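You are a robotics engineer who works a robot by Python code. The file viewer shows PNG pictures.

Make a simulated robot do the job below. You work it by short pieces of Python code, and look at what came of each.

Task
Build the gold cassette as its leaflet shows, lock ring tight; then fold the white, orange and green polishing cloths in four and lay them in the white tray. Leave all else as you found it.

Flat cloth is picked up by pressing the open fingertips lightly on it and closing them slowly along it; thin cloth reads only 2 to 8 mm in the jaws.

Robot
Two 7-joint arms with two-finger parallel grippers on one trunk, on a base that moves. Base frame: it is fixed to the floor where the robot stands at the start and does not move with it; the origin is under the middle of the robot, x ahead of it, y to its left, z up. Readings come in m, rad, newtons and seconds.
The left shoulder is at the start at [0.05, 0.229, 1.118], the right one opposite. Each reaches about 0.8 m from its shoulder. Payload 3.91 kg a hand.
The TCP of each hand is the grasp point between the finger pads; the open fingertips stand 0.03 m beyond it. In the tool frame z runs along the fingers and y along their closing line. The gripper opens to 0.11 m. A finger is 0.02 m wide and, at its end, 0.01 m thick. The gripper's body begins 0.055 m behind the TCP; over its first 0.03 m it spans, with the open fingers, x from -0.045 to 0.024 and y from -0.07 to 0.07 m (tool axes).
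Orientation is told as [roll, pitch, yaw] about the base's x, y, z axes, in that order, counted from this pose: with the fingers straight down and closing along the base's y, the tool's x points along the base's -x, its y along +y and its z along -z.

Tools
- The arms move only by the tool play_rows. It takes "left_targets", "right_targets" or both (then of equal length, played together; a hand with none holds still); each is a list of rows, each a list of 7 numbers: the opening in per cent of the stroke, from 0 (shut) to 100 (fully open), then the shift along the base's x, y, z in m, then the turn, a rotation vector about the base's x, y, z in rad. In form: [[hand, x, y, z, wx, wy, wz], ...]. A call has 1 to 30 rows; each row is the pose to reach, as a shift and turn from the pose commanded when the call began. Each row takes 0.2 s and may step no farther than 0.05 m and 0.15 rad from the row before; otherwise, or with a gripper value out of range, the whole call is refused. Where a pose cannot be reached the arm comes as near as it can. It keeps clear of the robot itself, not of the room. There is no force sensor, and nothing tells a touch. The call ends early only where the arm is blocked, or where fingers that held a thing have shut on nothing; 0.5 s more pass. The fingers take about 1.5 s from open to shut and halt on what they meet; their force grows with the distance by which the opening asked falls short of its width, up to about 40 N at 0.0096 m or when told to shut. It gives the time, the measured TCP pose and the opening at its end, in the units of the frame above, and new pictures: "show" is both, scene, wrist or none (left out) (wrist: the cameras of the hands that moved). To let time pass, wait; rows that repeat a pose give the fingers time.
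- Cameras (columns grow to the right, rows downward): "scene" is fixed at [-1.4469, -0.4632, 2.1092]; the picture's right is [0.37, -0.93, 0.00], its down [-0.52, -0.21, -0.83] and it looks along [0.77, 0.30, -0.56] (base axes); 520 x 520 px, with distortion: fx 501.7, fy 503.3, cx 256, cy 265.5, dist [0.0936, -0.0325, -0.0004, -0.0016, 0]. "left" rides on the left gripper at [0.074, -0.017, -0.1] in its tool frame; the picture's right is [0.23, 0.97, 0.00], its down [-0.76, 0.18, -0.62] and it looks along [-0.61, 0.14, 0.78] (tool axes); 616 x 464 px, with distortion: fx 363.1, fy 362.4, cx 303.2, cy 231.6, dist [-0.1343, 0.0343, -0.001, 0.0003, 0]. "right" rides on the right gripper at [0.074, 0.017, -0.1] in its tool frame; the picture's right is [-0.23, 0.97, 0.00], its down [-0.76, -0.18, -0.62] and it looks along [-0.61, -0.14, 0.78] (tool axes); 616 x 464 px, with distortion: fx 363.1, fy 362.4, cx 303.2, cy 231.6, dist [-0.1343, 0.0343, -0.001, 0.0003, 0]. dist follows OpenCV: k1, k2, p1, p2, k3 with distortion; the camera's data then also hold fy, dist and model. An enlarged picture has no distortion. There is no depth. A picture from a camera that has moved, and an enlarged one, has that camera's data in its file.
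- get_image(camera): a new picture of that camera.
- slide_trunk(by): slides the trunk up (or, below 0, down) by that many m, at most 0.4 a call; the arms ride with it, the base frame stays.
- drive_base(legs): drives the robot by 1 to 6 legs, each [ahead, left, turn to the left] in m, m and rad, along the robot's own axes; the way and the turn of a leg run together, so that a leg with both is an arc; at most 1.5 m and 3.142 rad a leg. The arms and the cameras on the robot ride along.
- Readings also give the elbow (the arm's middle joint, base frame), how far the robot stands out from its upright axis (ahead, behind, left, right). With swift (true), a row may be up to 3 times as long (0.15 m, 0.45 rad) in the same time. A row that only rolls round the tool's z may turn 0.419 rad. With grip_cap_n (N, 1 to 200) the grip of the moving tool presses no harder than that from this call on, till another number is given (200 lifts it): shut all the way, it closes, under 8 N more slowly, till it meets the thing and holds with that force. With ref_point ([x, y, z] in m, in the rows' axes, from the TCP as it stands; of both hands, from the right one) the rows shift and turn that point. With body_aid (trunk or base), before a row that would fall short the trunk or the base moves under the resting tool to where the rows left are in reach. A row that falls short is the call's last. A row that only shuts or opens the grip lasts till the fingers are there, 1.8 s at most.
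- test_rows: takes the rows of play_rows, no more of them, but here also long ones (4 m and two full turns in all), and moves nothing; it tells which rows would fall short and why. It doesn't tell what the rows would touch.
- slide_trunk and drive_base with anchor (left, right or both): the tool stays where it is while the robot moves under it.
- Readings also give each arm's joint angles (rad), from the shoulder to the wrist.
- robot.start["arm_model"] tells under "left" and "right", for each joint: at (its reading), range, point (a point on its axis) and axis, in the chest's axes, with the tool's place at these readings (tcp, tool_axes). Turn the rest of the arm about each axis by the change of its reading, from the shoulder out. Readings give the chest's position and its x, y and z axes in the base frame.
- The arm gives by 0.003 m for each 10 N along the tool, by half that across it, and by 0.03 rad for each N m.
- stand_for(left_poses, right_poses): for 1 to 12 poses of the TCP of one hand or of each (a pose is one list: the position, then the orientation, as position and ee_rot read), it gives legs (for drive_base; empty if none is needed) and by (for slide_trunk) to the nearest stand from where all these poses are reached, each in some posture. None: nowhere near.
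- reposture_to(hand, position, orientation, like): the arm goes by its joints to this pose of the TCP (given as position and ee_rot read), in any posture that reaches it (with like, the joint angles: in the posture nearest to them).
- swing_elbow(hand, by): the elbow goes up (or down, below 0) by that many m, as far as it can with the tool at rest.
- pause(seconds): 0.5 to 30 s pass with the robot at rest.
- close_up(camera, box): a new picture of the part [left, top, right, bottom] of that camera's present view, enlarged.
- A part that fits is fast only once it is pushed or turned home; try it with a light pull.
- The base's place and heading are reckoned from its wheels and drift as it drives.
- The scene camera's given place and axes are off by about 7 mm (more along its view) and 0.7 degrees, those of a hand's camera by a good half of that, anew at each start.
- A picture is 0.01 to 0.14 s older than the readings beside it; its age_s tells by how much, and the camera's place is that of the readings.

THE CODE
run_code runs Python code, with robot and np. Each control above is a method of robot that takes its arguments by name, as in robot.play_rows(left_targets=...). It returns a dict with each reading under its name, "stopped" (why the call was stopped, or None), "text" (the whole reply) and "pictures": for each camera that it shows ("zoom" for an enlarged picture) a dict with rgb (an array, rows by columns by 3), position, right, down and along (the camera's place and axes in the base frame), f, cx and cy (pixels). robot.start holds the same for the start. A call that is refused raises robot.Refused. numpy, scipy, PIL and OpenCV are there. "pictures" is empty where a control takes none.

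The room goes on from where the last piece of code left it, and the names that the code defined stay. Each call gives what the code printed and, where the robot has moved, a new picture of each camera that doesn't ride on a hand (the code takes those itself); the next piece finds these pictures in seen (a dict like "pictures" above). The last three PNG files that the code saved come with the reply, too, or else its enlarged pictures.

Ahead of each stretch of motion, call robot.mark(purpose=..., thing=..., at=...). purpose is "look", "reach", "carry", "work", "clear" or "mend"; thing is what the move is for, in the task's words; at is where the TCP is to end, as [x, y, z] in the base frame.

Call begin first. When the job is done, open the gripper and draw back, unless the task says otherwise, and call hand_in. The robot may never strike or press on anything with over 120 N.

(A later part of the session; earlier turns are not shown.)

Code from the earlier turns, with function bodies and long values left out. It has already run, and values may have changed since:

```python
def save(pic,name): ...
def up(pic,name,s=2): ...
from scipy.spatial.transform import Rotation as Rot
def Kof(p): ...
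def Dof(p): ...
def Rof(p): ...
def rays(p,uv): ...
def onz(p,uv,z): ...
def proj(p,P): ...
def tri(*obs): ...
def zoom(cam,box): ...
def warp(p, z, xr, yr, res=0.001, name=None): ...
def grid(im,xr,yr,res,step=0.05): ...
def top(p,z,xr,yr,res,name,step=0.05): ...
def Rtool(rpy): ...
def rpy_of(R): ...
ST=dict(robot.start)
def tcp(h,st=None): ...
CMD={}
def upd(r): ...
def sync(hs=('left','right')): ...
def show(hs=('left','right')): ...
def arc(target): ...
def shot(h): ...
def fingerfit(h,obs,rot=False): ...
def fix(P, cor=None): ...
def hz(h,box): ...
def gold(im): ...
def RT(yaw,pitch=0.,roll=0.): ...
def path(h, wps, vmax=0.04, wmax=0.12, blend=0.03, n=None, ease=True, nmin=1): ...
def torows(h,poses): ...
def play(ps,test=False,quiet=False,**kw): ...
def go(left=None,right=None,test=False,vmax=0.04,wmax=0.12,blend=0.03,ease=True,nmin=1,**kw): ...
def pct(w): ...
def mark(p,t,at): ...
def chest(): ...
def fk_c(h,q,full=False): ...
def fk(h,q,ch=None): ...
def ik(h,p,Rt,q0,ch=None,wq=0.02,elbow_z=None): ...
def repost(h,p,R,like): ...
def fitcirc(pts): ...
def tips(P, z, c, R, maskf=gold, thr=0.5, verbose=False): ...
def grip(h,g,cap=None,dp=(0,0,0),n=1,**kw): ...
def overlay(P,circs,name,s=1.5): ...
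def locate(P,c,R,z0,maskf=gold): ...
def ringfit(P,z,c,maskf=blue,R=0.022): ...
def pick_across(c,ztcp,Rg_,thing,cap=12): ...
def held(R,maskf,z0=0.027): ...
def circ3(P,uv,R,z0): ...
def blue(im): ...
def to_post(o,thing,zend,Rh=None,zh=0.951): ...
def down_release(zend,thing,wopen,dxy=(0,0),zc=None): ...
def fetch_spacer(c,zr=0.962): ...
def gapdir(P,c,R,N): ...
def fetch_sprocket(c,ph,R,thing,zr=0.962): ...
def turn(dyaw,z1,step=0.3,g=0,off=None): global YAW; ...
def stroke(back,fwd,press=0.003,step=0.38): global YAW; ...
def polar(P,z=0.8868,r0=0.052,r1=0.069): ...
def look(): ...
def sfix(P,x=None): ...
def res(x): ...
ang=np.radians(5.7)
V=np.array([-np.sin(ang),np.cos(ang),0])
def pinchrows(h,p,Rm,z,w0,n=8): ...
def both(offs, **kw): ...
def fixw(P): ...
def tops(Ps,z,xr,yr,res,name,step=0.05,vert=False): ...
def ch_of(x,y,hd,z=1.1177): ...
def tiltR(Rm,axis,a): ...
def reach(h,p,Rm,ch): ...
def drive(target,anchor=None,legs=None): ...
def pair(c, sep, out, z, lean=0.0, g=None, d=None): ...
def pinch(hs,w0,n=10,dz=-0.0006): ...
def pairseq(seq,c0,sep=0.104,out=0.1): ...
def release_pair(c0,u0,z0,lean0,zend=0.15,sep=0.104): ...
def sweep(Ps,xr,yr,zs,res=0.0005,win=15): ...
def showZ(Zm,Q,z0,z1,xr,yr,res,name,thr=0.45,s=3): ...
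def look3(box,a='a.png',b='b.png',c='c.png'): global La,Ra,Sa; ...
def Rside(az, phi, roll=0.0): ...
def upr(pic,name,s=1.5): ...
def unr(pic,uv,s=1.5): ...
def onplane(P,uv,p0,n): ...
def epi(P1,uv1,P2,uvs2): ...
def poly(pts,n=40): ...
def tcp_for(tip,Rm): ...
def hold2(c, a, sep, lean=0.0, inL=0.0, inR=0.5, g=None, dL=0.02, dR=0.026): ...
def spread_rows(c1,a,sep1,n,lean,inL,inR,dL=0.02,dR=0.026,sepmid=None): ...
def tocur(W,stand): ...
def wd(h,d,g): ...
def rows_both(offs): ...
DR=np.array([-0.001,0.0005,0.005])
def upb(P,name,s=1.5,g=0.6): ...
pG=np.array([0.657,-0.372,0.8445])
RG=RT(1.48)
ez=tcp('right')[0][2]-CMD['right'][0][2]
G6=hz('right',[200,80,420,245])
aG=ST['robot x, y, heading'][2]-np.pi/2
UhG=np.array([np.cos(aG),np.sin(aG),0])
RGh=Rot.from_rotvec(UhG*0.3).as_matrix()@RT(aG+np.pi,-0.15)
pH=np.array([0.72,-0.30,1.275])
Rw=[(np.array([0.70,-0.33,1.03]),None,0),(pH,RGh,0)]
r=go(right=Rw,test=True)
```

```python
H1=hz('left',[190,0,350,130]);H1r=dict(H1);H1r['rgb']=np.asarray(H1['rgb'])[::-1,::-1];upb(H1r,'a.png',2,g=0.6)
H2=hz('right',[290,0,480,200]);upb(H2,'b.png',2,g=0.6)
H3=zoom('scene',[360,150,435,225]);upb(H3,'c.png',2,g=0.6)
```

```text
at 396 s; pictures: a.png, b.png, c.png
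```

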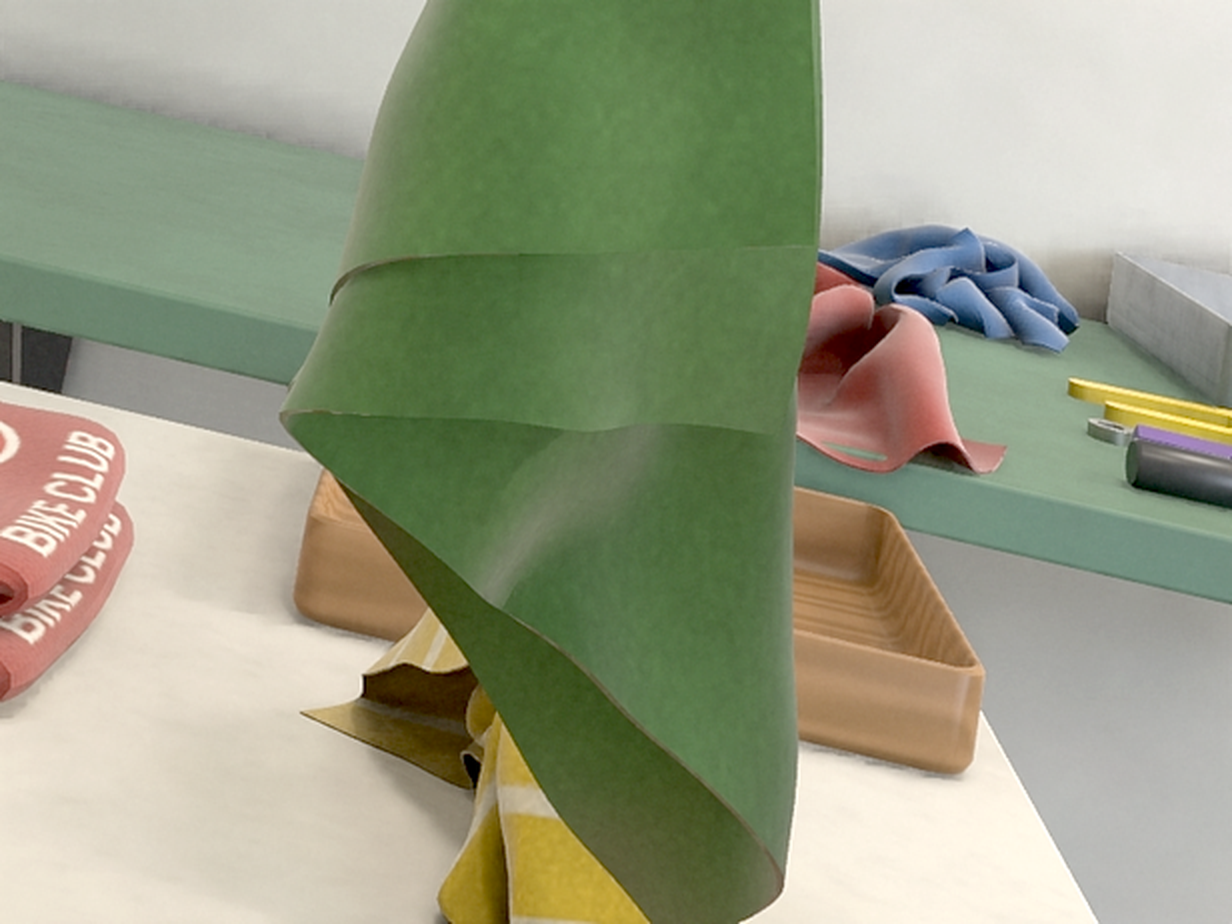

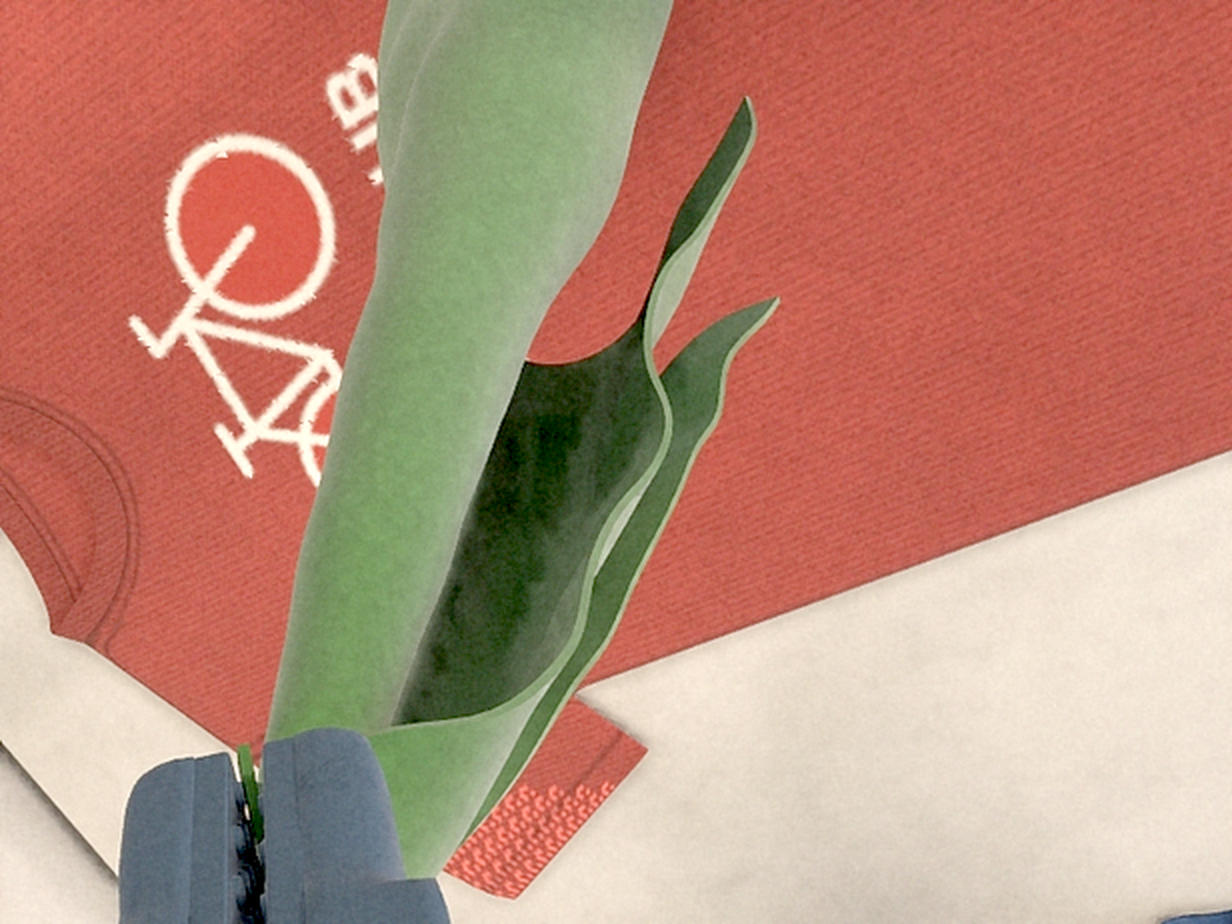

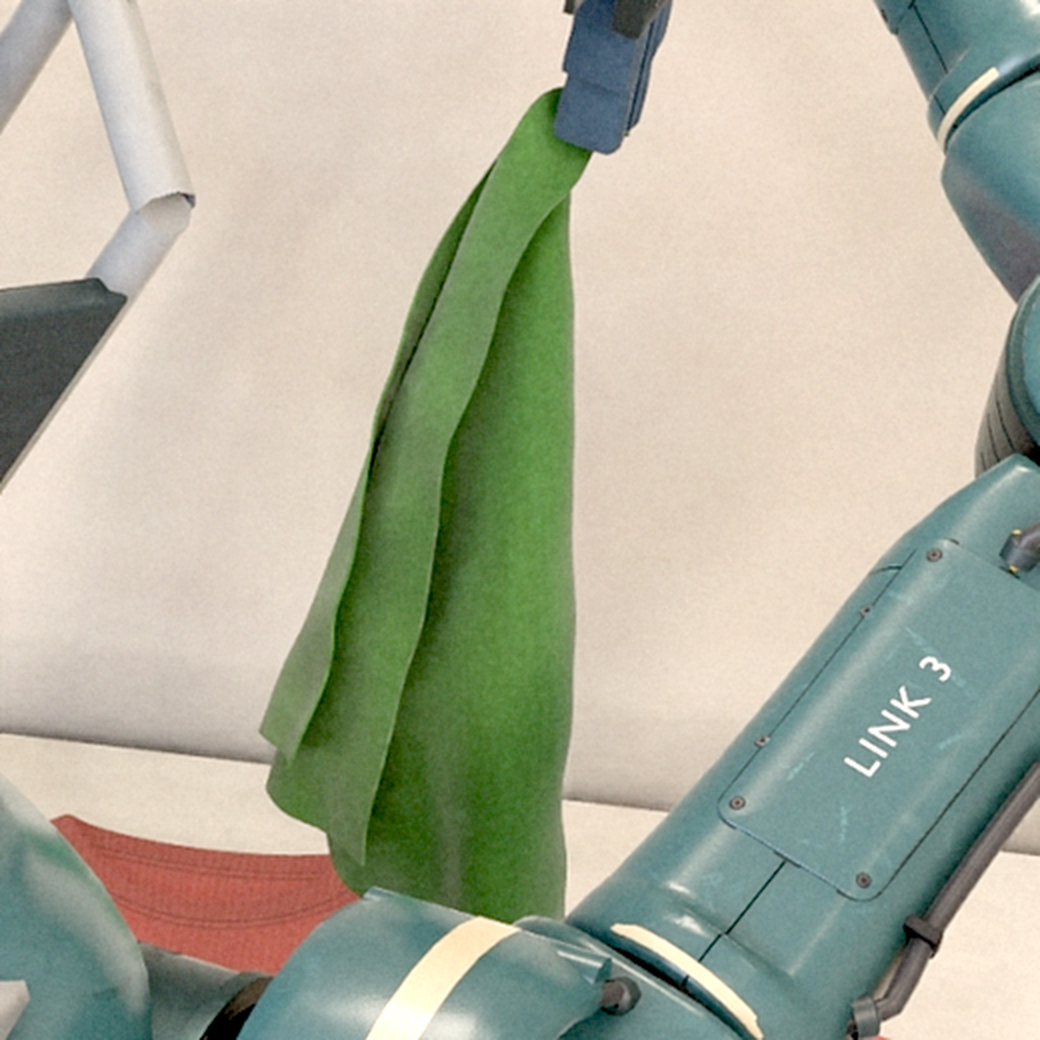

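```python
def unr2(P,uv,s=2): 
    hh,ww=np.asarray(P['rgb']).shape[:2];return np.array([ww-1-uv[0]/s,hh-1-uv[1]/s])
A,B,C=fixw(H1),fixw(H2),sfix(H3)
E1,e=tri((A,unr2(H1,(818,246))),(B,np.array([779,298])/2));print('E1',E1,e,proj(C,E1)*2)
E2,e=tri((A,unr2(H1,(792,437))),(B,np.array([746,98])/2));print('E2',E2,e,proj(C,E2)*2)
tipR=CMD['right'][0]-DR+0.028*CMD['right'][1][:,2];print(tipR,np.linalg.norm(E1-tipR),np.linalg.norm(E2-tipR))
# bottom hem of E1 panel
for uvA,uvB in [((700,250),(722,318)),((600,254),(665,372)),((650,252),(690,345))]:
    print(tri((A,unr2(H1,uvA)),(B,np.array(uvB)/2)))
print(tri((A,unr2(H1,(400,256))),(C,np.array([260,735])/2)))
```

```text
E1 [ 0.7025 -0.2377  1.0177] [0.0008 0.0008] [278.9203 777.176 ]
E2 [ 0.7024 -0.2667  0.987 ] [0.0023 0.0023] [352.913  874.6409]
[ 0.7299 -0.2984  1.2436] 0.23547388052345986 0.25995449989105607
(array([ 0.7165, -0.2358,  1.0134]), array([0.001, 0.001]))
(array([ 0.7304, -0.2276,  1.0109]), array([0.0004, 0.0004]))
(array([ 0.7238, -0.2321,  1.0121]), array([0.0005, 0.0005]))
(array([ 0.7573, -0.2234,  1.0046]), array([0.0004, 0.0004]))
at 396 s; pictures: none, as the robot has not moved
```

```python
rot=np.radians(-60);Rz=Rot.from_euler('z',rot).as_matrix()
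RG2=Rz@RGh;pH2=tipR+DR-0.028*RG2[:,2]
E1p=tipR+Rz@(E1-tipR);azp=np.radians(15)+rot
RLg=Rside(azp,0.45)
def grasp_tcp(E,R,back=0.0): # corner ends 12 mm beyond the pad's lower side, 20 mm deep
    return E-R@np.array([0.016,0.0,0.012+back])
pre=grasp_tcp(E1p,RLg,0.06)
print(E1p,pre)
r=go([(pre,RLg,pct(0.03))],[(pH2,RG2,0)],test=True,wmax=0.09)
if 'every row' in r['text']:
    mark('reach','green polishing cloth',pre)
    go([(pre,RLg,pct(0.03))],[(pH2,RG2,0)],wmax=0.09)
    La=shot('left');Ra=shot('right');upr(La,'a.png',1.5)
    H2=hz('right',[290,0,480,200]);upb(H2,'b.png',2,g=0.6)
    H1=hz('left',[200,40,420,240]);H1r=dict(H1);H1r['rgb']=np.asarray(H1['rgb'])[::-1,::-1];upb(H1r,'c.png',2,g=0.6)
```

```text
[ 0.7687 -0.2443  1.0177] [ 0.7278 -0.2034  1.0634]
every row is in reach
NOTE ["left joints allow a turn about the tool's z of: [5.411, -3.142]", "right joints allow a turn about the tool's z of: [2.793, -3.316]"]
left [ 0.7275 -0.2038  1.0637] err mm [-0.316  -0.4432  0.2876] rot err [-0.0024  0.0007  0.0039] w 0.032 q [1.442, 0.7, -1.316, 2.227, 0.639, -1.145, 1.101] t 399.7
right [ 0.722  -0.292   1.2748] err mm [-0.6529 -0.7983 -0.2   ] rot err [-0.004   0.0031 -0.0016] w 0.0017 q [2.353, 0.079, -1.716, 0.949, 1.915, -1.918, 0.279] t 399.7
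at 401 s; pictures: scene, a.png, b.png, c.png
```

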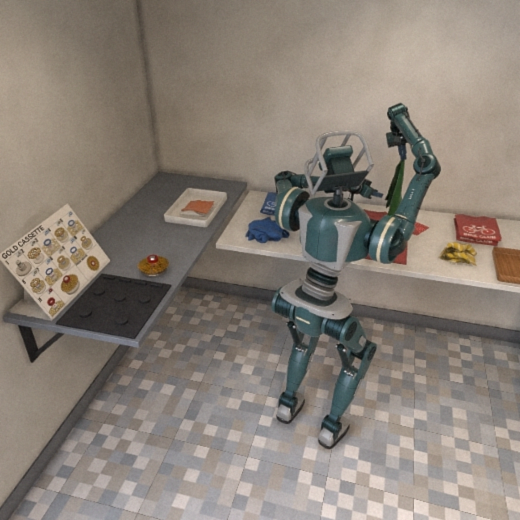

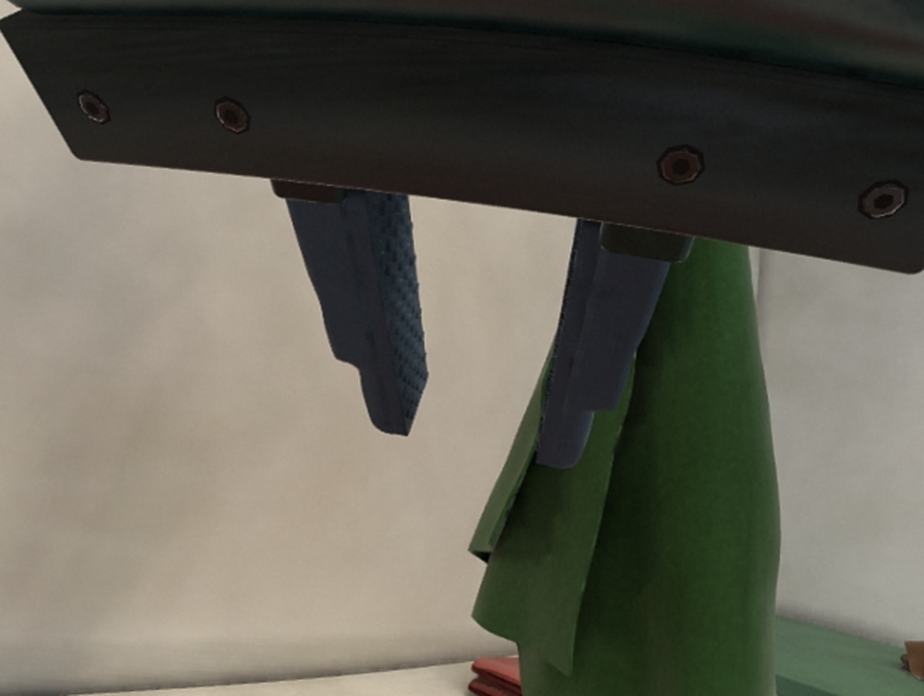

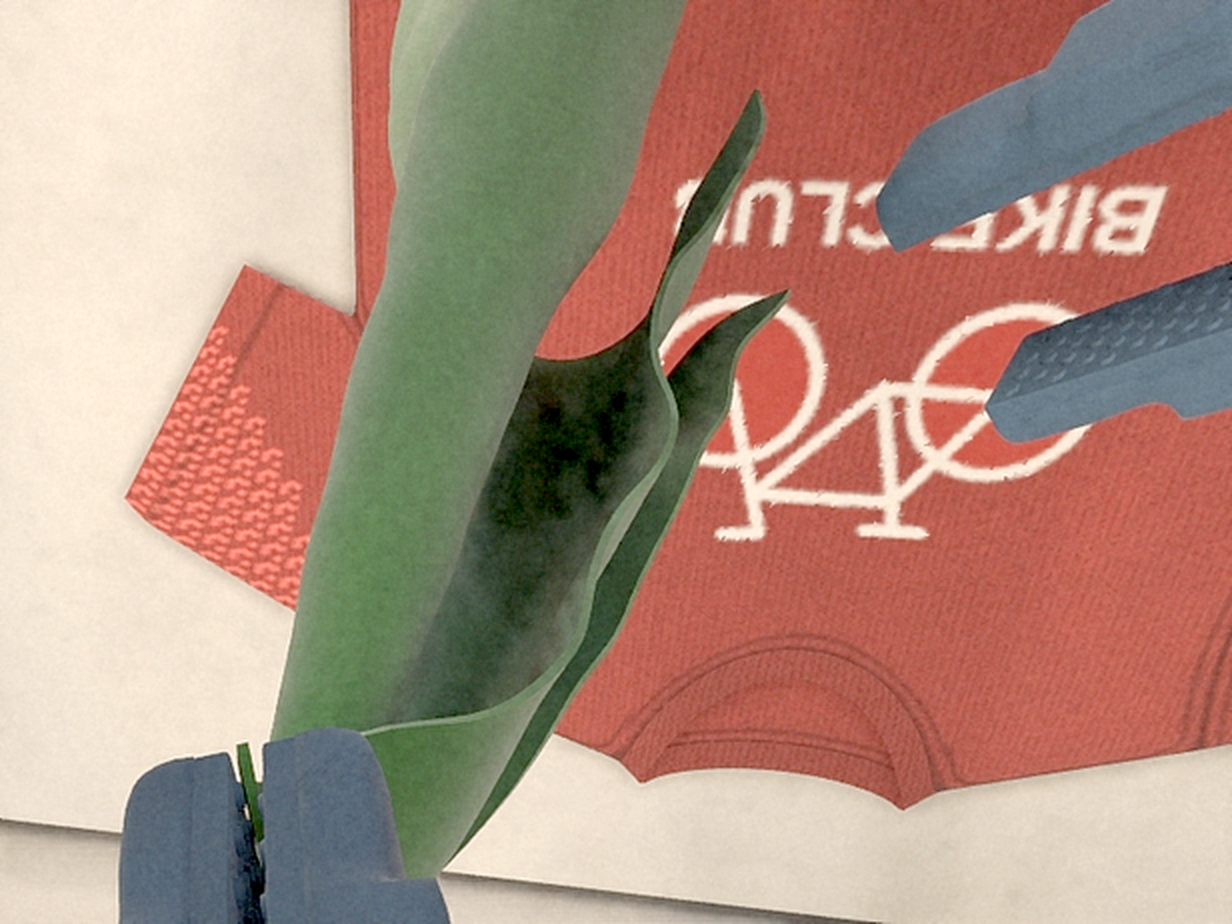

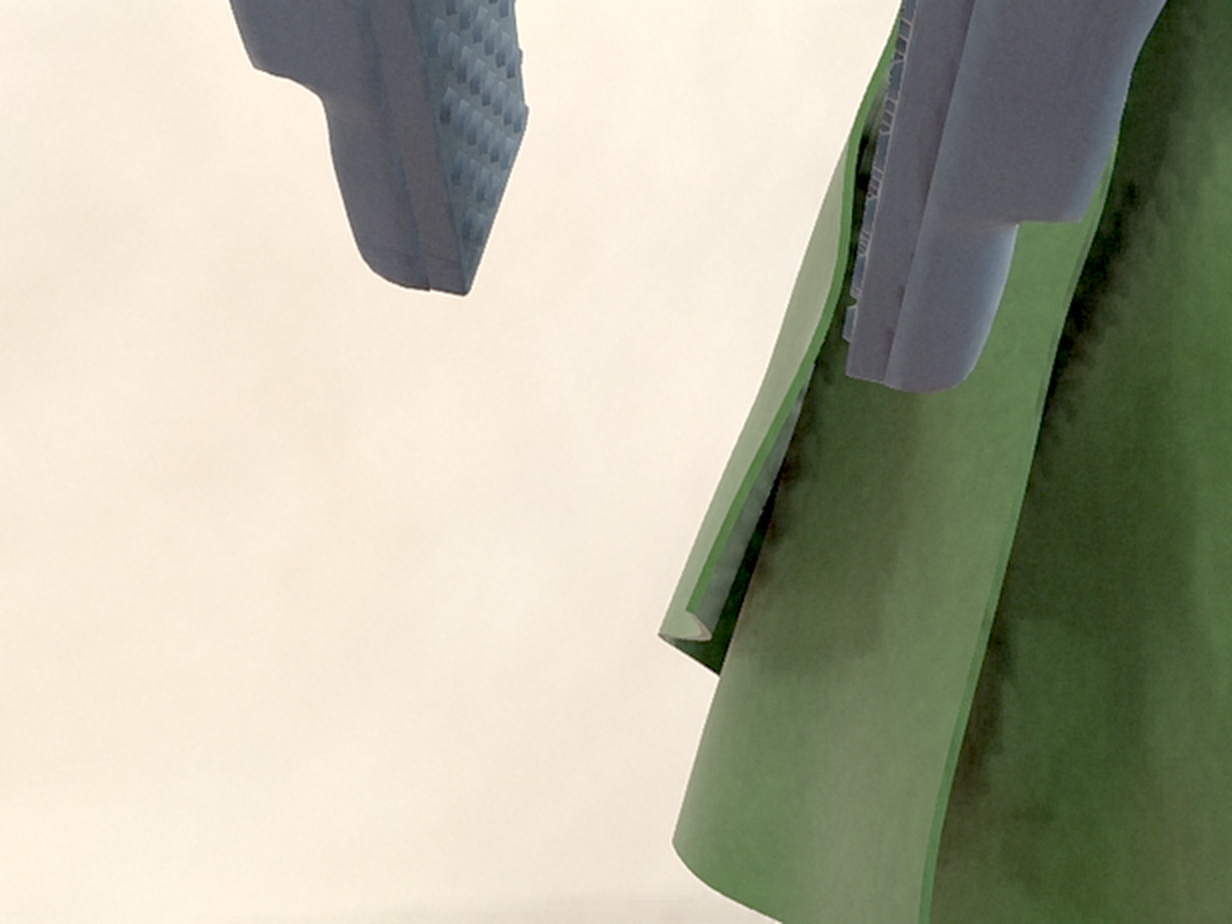

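```python
A,B=fixw(H1),fixw(H2)
pl,Rl=tcp('left');w=ST['left_width']
for s in (1,-1):
    for x in (-0.01,0.01): print(s,x,proj(B,pl+Rl@np.array([x,s*w/2,0.03]))*2)
E1,e=tri((A,unr2(H1,(690,608))),(B,np.array([788,291])/2));print(E1,e,'tool',Rl.T@(E1-pl))
E2,e=tri((fixw(La),unr(La,(570,676))),(B,np.array([757,90])/2));print(E2,e,'tool',Rl.T@(E2-pl))
edgeB=[np.array(u)/2 for u in zip(np.interp(np.linspace(0,4,41),range(5),[788,738,728,690,620]),np.interp(np.linspace(0,4,41),range(5),[291,360,405,480,610]))]
for uv in [(735,505),(790,400),(835,290)]:
    X,e=epi(A,unr2(H1,uv),B,edgeB);print(uv,Rl.T@(X-pl),e)
```

```text
1 -0.01 [961.6607 397.4287]
1 0.01 [1006.0621  323.5636]
-1 -0.01 [879.9988 248.6894]
-1 0.01 [928.5154 173.7358]
[ 0.7643 -0.2468  1.0172] [0.0015 0.0015] tool [ 0.0174 -0.0045  0.0711]
[ 0.7376 -0.2629  0.9867] [0.0036 0.0036] tool [ 0.0483 -0.0347  0.0774]
(735, 505) [ 0.0087 -0.0078  0.0642] [0.0009 0.0009]
(790, 400) [-0.0004 -0.0117  0.0569] [0.0006 0.0006]
(835, 290) [-0.0102 -0.0147  0.0507] [0. 0.]
at 401 s; pictures: none, as the robot has not moved
```

```python
RLg2=Rl@Rot.from_euler('z',0.3).as_matrix()
tg=E1-RLg2@np.array([0.0145,0.0,0.018])
mid=tg-RLg2@np.array([0,0,0.032])
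Lw=[(mid,RLg2,pct(0.024)),(tg,RLg2,pct(0.024))]
r=go(Lw,test=True,vmax=0.012,wmax=0.12)
if 'every row' in r['text']:
    mark('reach','green polishing cloth',tg)
    go(Lw,vmax=0.013,wmax=0.12,blend=0.004)
    H2=hz('right',[290,0,480,200]);upb(H2,'b.png',1.5,g=0.6)
    H1=hz('left',[200,60,420,260]);H1r=dict(H1);H1r['rgb']=np.asarray(H1['rgb'])[::-1,::-1];upb(H1r,'c.png',1.5,g=0.6)
```

```text
every row is in reach
NOTE ["left joints allow a turn about the tool's z of: [5.236, -3.491]"]
left [ 0.7541 -0.2432  1.0372] err mm [ 0.011  -0.541  -0.2568] rot err [ 0.0028  0.001  -0.0009] w 0.025 q [1.459, 0.585, -1.429, 2.059, 0.557, -1.059, 0.843] t 403.0
at 404 s; pictures: scene, b.png, c.png
```

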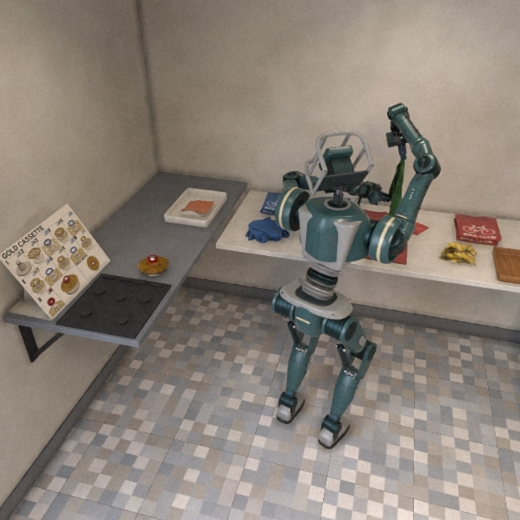

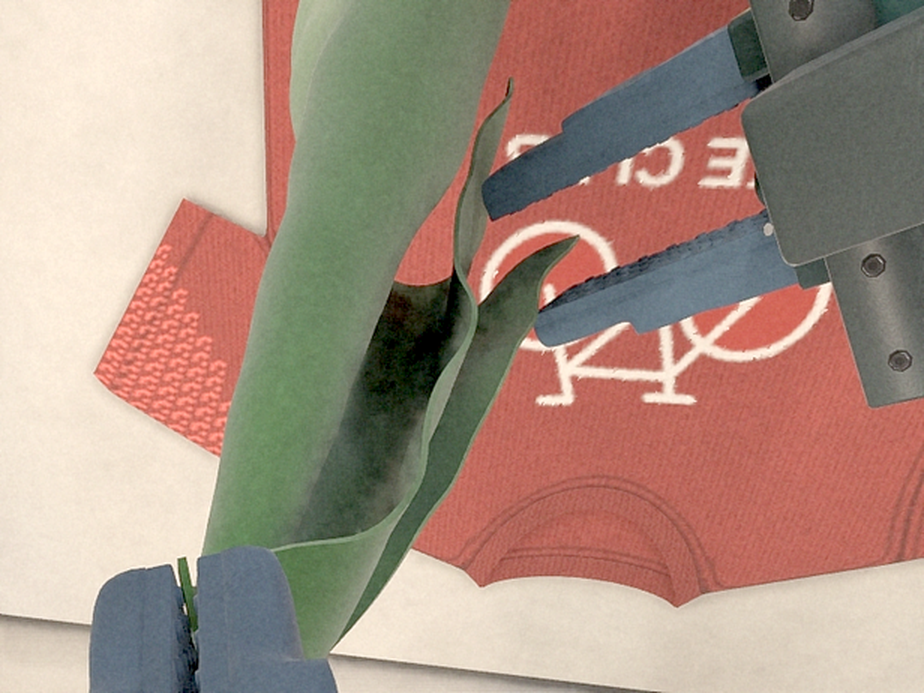

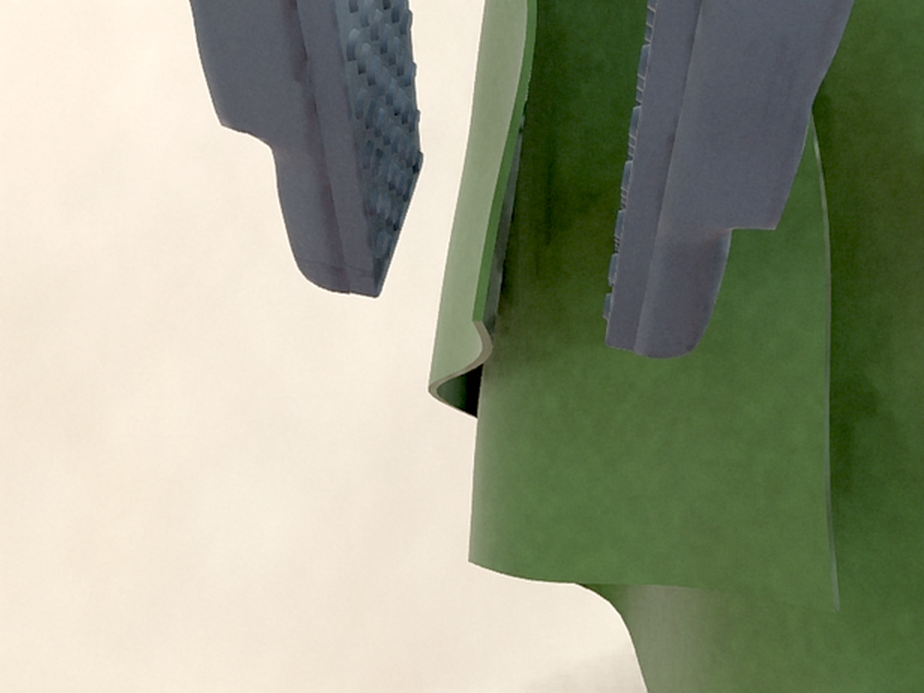

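```python
A,B=fixw(H1),fixw(H2);pl,Rl=tcp('left')
E1,e=tri((A,unr2(H1,(478,322),1.5)),(B,np.array([580,236])/1.5));print(E1,e,'tool',Rl.T@(E1-pl))
edgeB=[np.array(u)/1.5 for u in zip(np.interp(np.linspace(0,4,41),range(5),[580,545,537,510,460]),np.interp(np.linspace(0,4,41),range(5),[236,275,315,370,470]))]
for uv in [(495,210),(512,120),(528,40)]:
    X,e=epi(A,unr2(H1,uv,1.5),B,edgeB);print(uv,Rl.T@(X-pl),e)
w=ST['left_width']
for s in (1,-1):
    for x in (-0.01,0.01): print(s,x,proj(B,pl+Rl@np.array([x,s*w/2,0.03]))*1.5)
```

```text
[ 0.7689 -0.2485  1.0164] [0.0025 0.0025] tool [0.0139 0.0027 0.0219]
(495, 210) [0.0044 0.0022 0.0146] [0.0017 0.0017]
(512, 120) [-0.0034  0.0016  0.0087] [0.0012 0.0012]
(528, 40) [-0.0103  0.001   0.0035] [0.0007 0.0007]
1 -0.01 [513.8548 306.8088]
1 0.01 [556.0861 277.1179]
-1 -0.01 [480.1705 216.6888]
-1 0.01 [524.4761 188.4024]
at 404 s; pictures: none, as the robot has not moved
```

```python
mark('reach','green polishing cloth',CMD['left'][0])
grip('left',0)
H2=hz('right',[290,0,480,200]);upb(H2,'b.png',1.5,g=0.6)
H1=hz('left',[200,60,420,260]);H1r=dict(H1);H1r['rgb']=np.asarray(H1['rgb'])[::-1,::-1];upb(H1r,'c.png',1.5,g=0.6)
gl=CMD['left'][0]+0.02*CMD['left'][1][:,2];gr=CMD['right'][0]-DR+0.026*CMD['right'][1][:,2];print(gl,gr,np.linalg.norm(gl-gr))
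```

```text
NOTE ["left joints allow a turn about the tool's z of: [5.236, -3.491]"]
left [ 0.754  -0.2432  1.0374] err mm [-0.089  -0.541  -0.0568] rot err [ 0.0028  0.001  -0.0009] w 0.0018 q [1.459, 0.585, -1.429, 2.061, 0.557, -1.061, 0.843] t 404.3
[ 0.7669 -0.2554  1.0288] [ 0.7295 -0.2979  1.2454] 0.22394079310325085
at 406 s; pictures: scene, b.png, c.png
```

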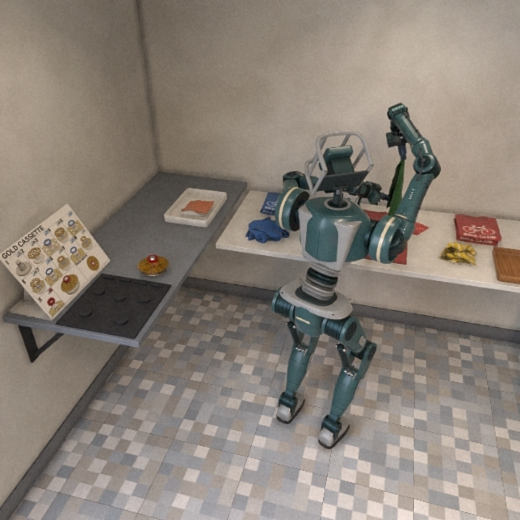

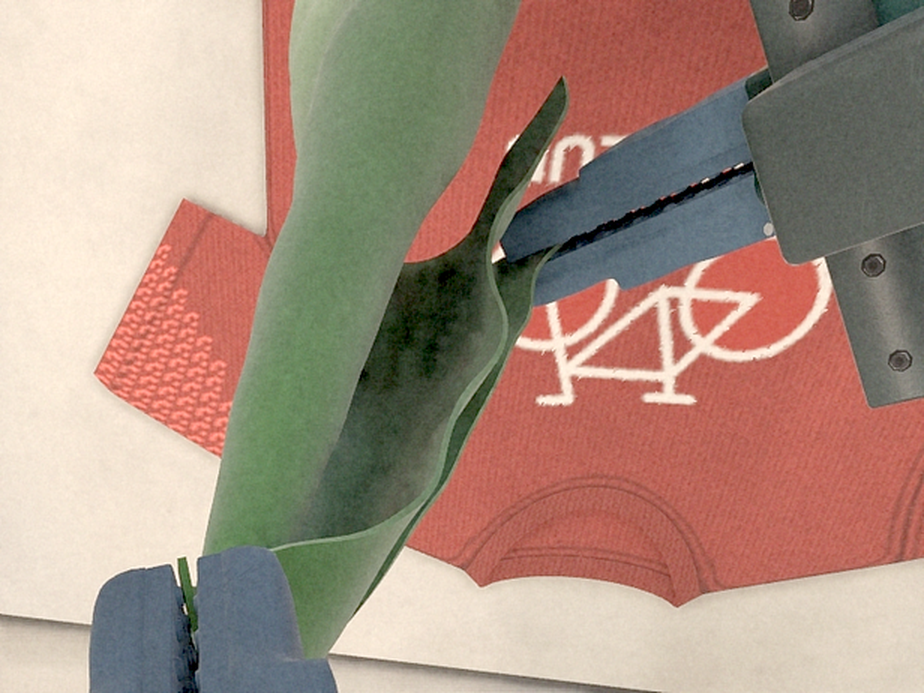

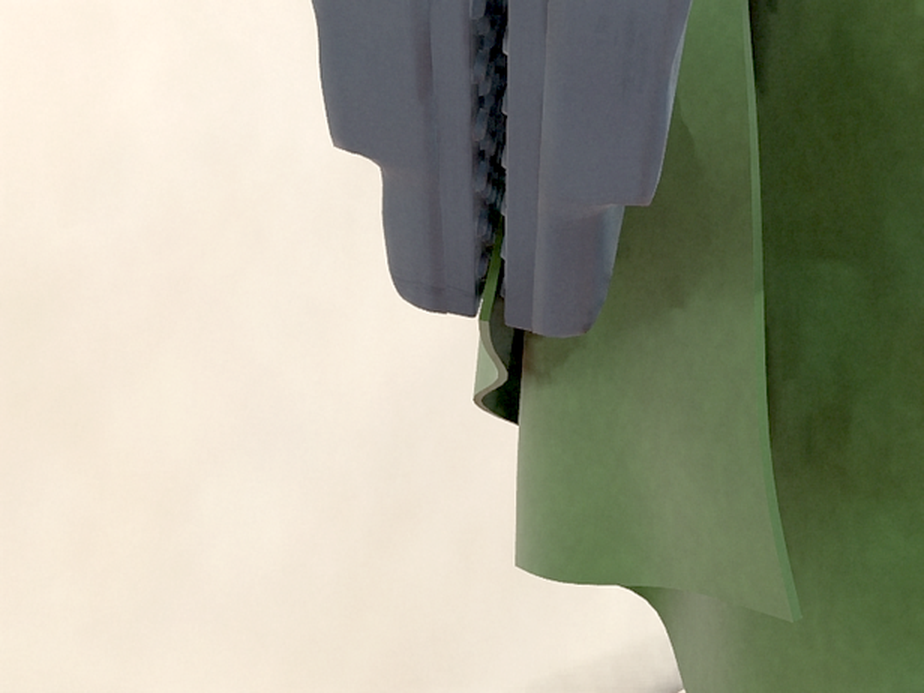

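```python
S0=(0.20,0.165,np.radians(92.5))
Cf=np.array([0.30,0.678,0]);ce=Cf-0.122*V
bx,by,bh=ST['robot x, y, heading'];ah=np.array([np.cos(bh),np.sin(bh),0]);lf=np.array([-np.sin(bh),np.cos(bh),0])
c1=np.array([bx,by,1.195])+0.52*ah-0.05*lf
a1=bh+ang-S0[2]
SG_=0.23
ps=spread_rows(c1,a1,SG_,16,0.4,-0.12,-0.12)
layG=[(0.29,0.275,0.5),(0.28,0.252,0.5),(0.235,0.235,0.5),(0.18,0.19,0.5),(0.12,0.13,0.5),(0.06,0.07,0.52),(0.0,0.022,0.55),(-0.035,0.03,0.5)]
Ws=[hold2(ce+dv*V+[0,0,0.846+dz],ang,SG_,ln,-0.12,-0.12,g=0) for dv,dz,ln in layG]
ps2={h:ps[h]+[tocur(w,S0)[h] for w in Ws] for h in ps}
r=play(ps2,test=True)
for h in ps2:
    q=ST[h+'_joint angles']
    for i,(p,Rm,g) in enumerate(ps2[h]):
        q,e,er=ik(h,p,Rm,q)
        if i in (5,10,15,16,17,22,23): print('  ',h,i,np.round(p,3),np.round(q,2),round(e,4),round(er,3))
for h in ps:
    st=[(np.linalg.norm(b[0]-a[0]),Rot.from_matrix(b[1]@a[1].T).magnitude()) for a,b in zip([CMD[h]]+ps[h],ps[h])];print(h,np.max(st,0))
```

```text
left hand would fall short: row 17 (row 17: the arm is stretched; short by 0.005 m and 0.0 rad; another posture of the arm reaches the last pose; with body_aid the robot looks for a place from which the rows are in reach)
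right hand would fall short: row 24 (row 24: joint 4 at its end (1 is at the shoulder); short by 0.021 m and 0.035 rad; the last pose is in reach with the trunk moved by 0.05 m; with body_aid the robot looks for a place from which the rows are in reach)
   left 5 [ 0.76  -0.211  1.103] [ 1.76  0.56 -1.39  1.89  1.21 -1.28  0.29] 0.0 0.0
   left 10 [ 0.762 -0.192  1.171] [ 1.97  0.4  -1.39  1.57  1.51 -1.64 -0.16] 0.0 0.0
   left 15 [ 0.761 -0.184  1.213] [ 2.1   0.23 -1.44  1.29  1.58 -1.89 -0.47] 0.0 0.0
   left 16 [ 0.896 -0.282  1.138] [ 1.92 -0.36 -1.6   0.16  1.4  -1.51 -0.99] 0.0018 0.008
   left 17 [ 0.886 -0.281  1.115] [ 1.9  -0.19 -1.62  0.52  1.39 -1.52 -0.79] 0.0 0.0
   left 22 [ 0.61  -0.229  0.885] [ 1.64  0.06 -1.86  2.    1.08 -1.64  0.51] 0.0 0.0
   left 23 [ 0.577 -0.222  0.893] [ 1.64  0.04 -1.81  2.07  1.15 -1.69  0.57] 0.0 0.0
   right 5 [ 0.718 -0.342  1.269] [ 2.34  0.26 -1.69  1.14  1.84 -1.87 -0.1 ] 0.0 0.0
   right 10 [ 0.716 -0.38   1.256] [ 2.31  0.4  -1.67  1.27  1.79 -1.81 -0.48] 0.0 0.0
   right 15 [ 0.717 -0.404  1.224] [ 2.26  0.52 -1.67  1.41  1.74 -1.73 -0.74] 0.0 0.0
   right 16 [ 0.852 -0.502  1.149] [ 2.01  0.4  -1.76  0.89  1.58 -1.41 -1.11] 0.0 0.0
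   right 17 [ 0.843 -0.5    1.126] [ 2.    0.46 -1.78  1.03  1.55 -1.38 -1.03] 0.0 0.0
   right 22 [ 0.566 -0.448  0.895] [ 1.77  1.13 -2.06  2.47  0.8  -1.33 -0.1 ] 0.0 0.0
   right 23 [ 0.533 -0.441  0.904] [ 1.75  1.17 -1.97  2.51  0.93 -1.39 -0.16] 0.0101 0.038
left [0.0146 0.0868]
right [0.0117 0.0748]
at 406 s; pictures: scene
```

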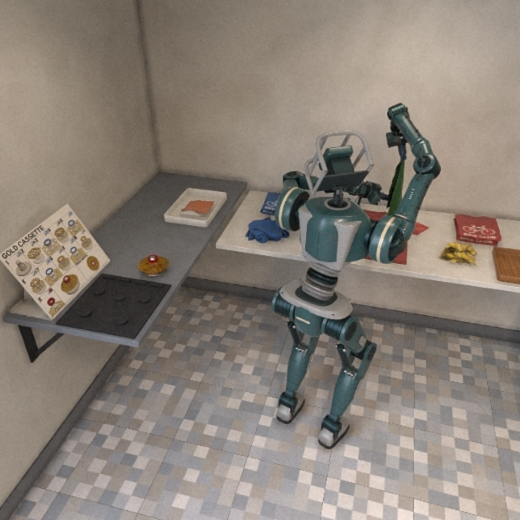

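```python
S0=(0.195,0.16,np.radians(85))
a1=bh+ang-S0[2]
c1=np.array([bx,by,1.195])+0.55*ah-0.035*lf
ps=spread_rows(c1,a1,SG_,13,0.42,-0.12,-0.12)
ps2={h:ps[h]+[tocur(w,S0)[h] for w in Ws] for h in ps}
r=play(ps2,test=True)
for h in ps:
    st=[(np.linalg.norm(b[0]-a[0]),Rot.from_matrix(b[1]@a[1].T).magnitude()) for a,b in zip([CMD[h]]+ps[h],ps[h])];print(h,np.max(st,0))
if 'every row' in r['text']:
    mark('work','green polishing cloth',ps['left'][-1][0])
    play(ps)
    look3([330,130,450,270])
```

```text
every row is in reach
left [0.0187 0.1073]
right [0.0132 0.1067]
NOTE ["left joints allow a turn about the tool's z of: [2.443, -3.316]", "right joints allow a turn about the tool's z of: [4.014, -1.92]"]
left [ 0.7784 -0.1762  1.2131] err mm [-0.6198 -0.0963 -0.0305] rot err [0.0005 0.0007 0.003 ] w 0.0018 q [2.157, 0.22, -1.562, 1.225, 1.627, -1.847, -0.403] t 409.0
right [ 0.7628 -0.3998  1.224 ] err mm [-0.3977 -0.1797  0.4304] rot err [-0.0006 -0.0012 -0.0023] w 0.0017 q [2.213, 0.429, -1.682, 1.225, 1.724, -1.642, -0.949] t 409.0
at 410 s; pictures: scene, a.png, b.png, c.png
```

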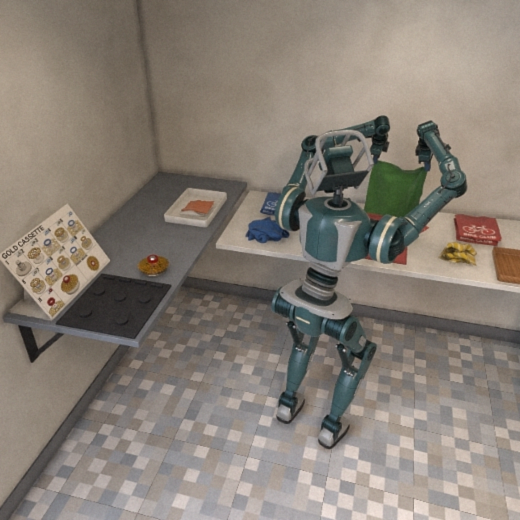

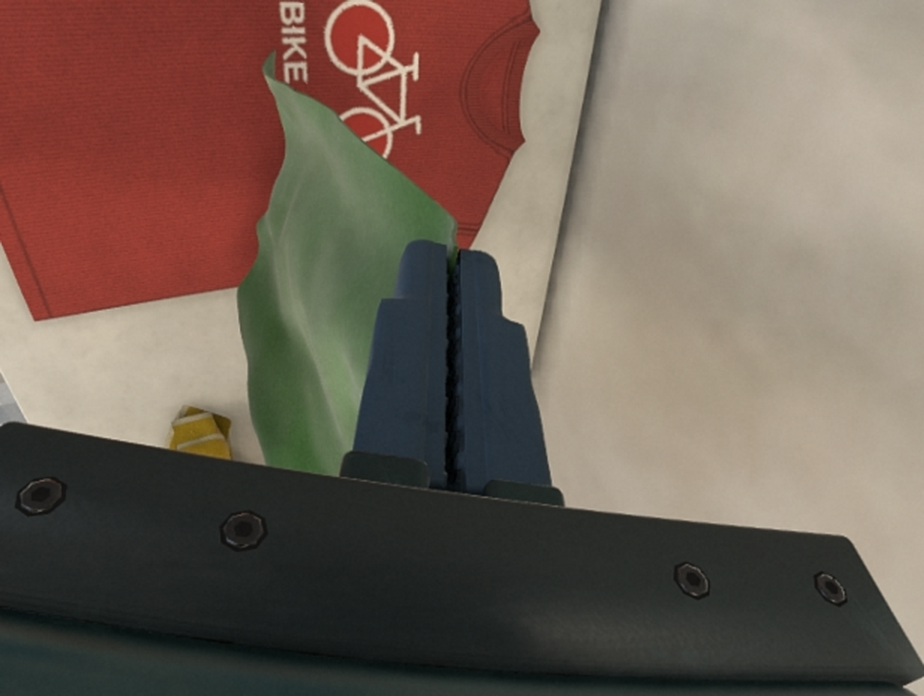

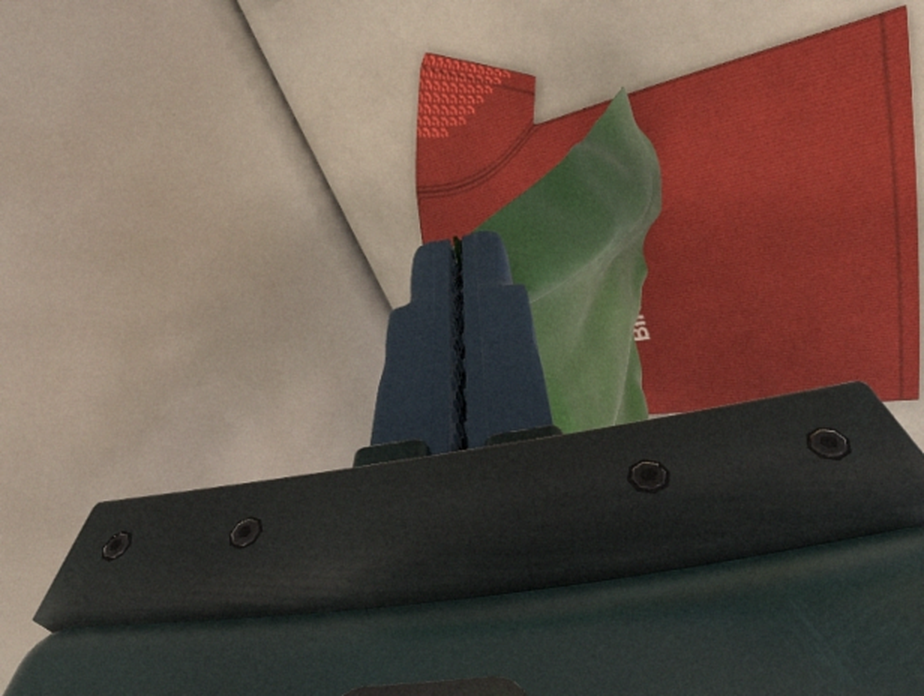

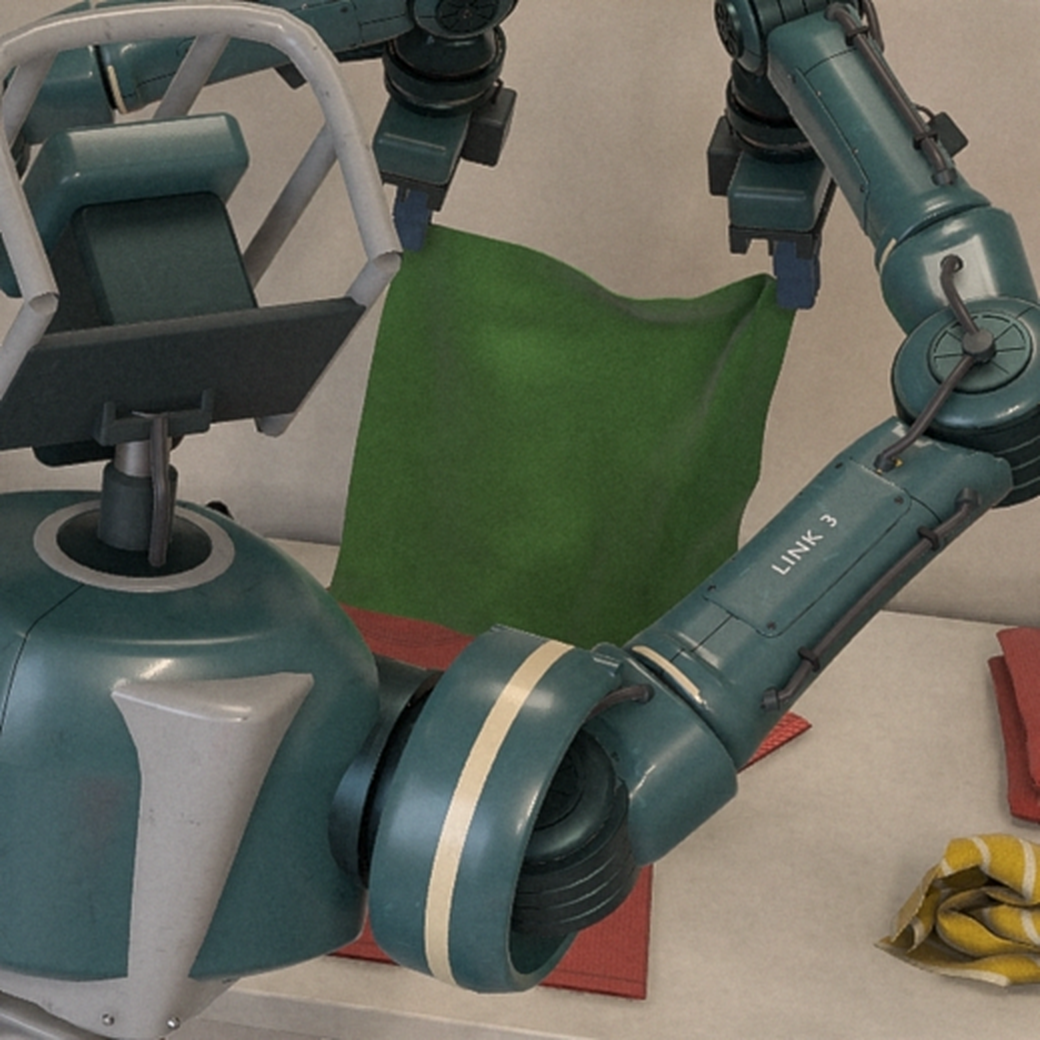

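```python
mark('carry','green polishing cloth',[0.17,0.69,1.21])
drive(S0)
DR=np.array([-0.0035,0.001,0.006])
look3([110,130,230,250])
```

```text
[[0.13137824796599495, 0.3014715510637786, 1.7255298641951802]] ['cut short: leg 1']
left [0.1759 0.6886 1.2131] [0.424 0.11  0.136] w 0.0018 q [2.157, 0.22, -1.56, 1.227, 1.627, -1.847, -0.405] el [-0.05, 0.4911, 1.2849]
right [0.3992 0.7052 1.2239] [-0.424  0.11  -3.105] w 0.0017 q [2.213, 0.429, -1.682, 1.225, 1.724, -1.642, -0.949] el [0.5621, 0.4111, 1.2869]
t 415.1 base [0.1932, 0.1646, 1.477] chest [0.1969, 0.1609, 1.1147] stopped None
at 416 s; pictures: scene, a.png, b.png, c.png
```

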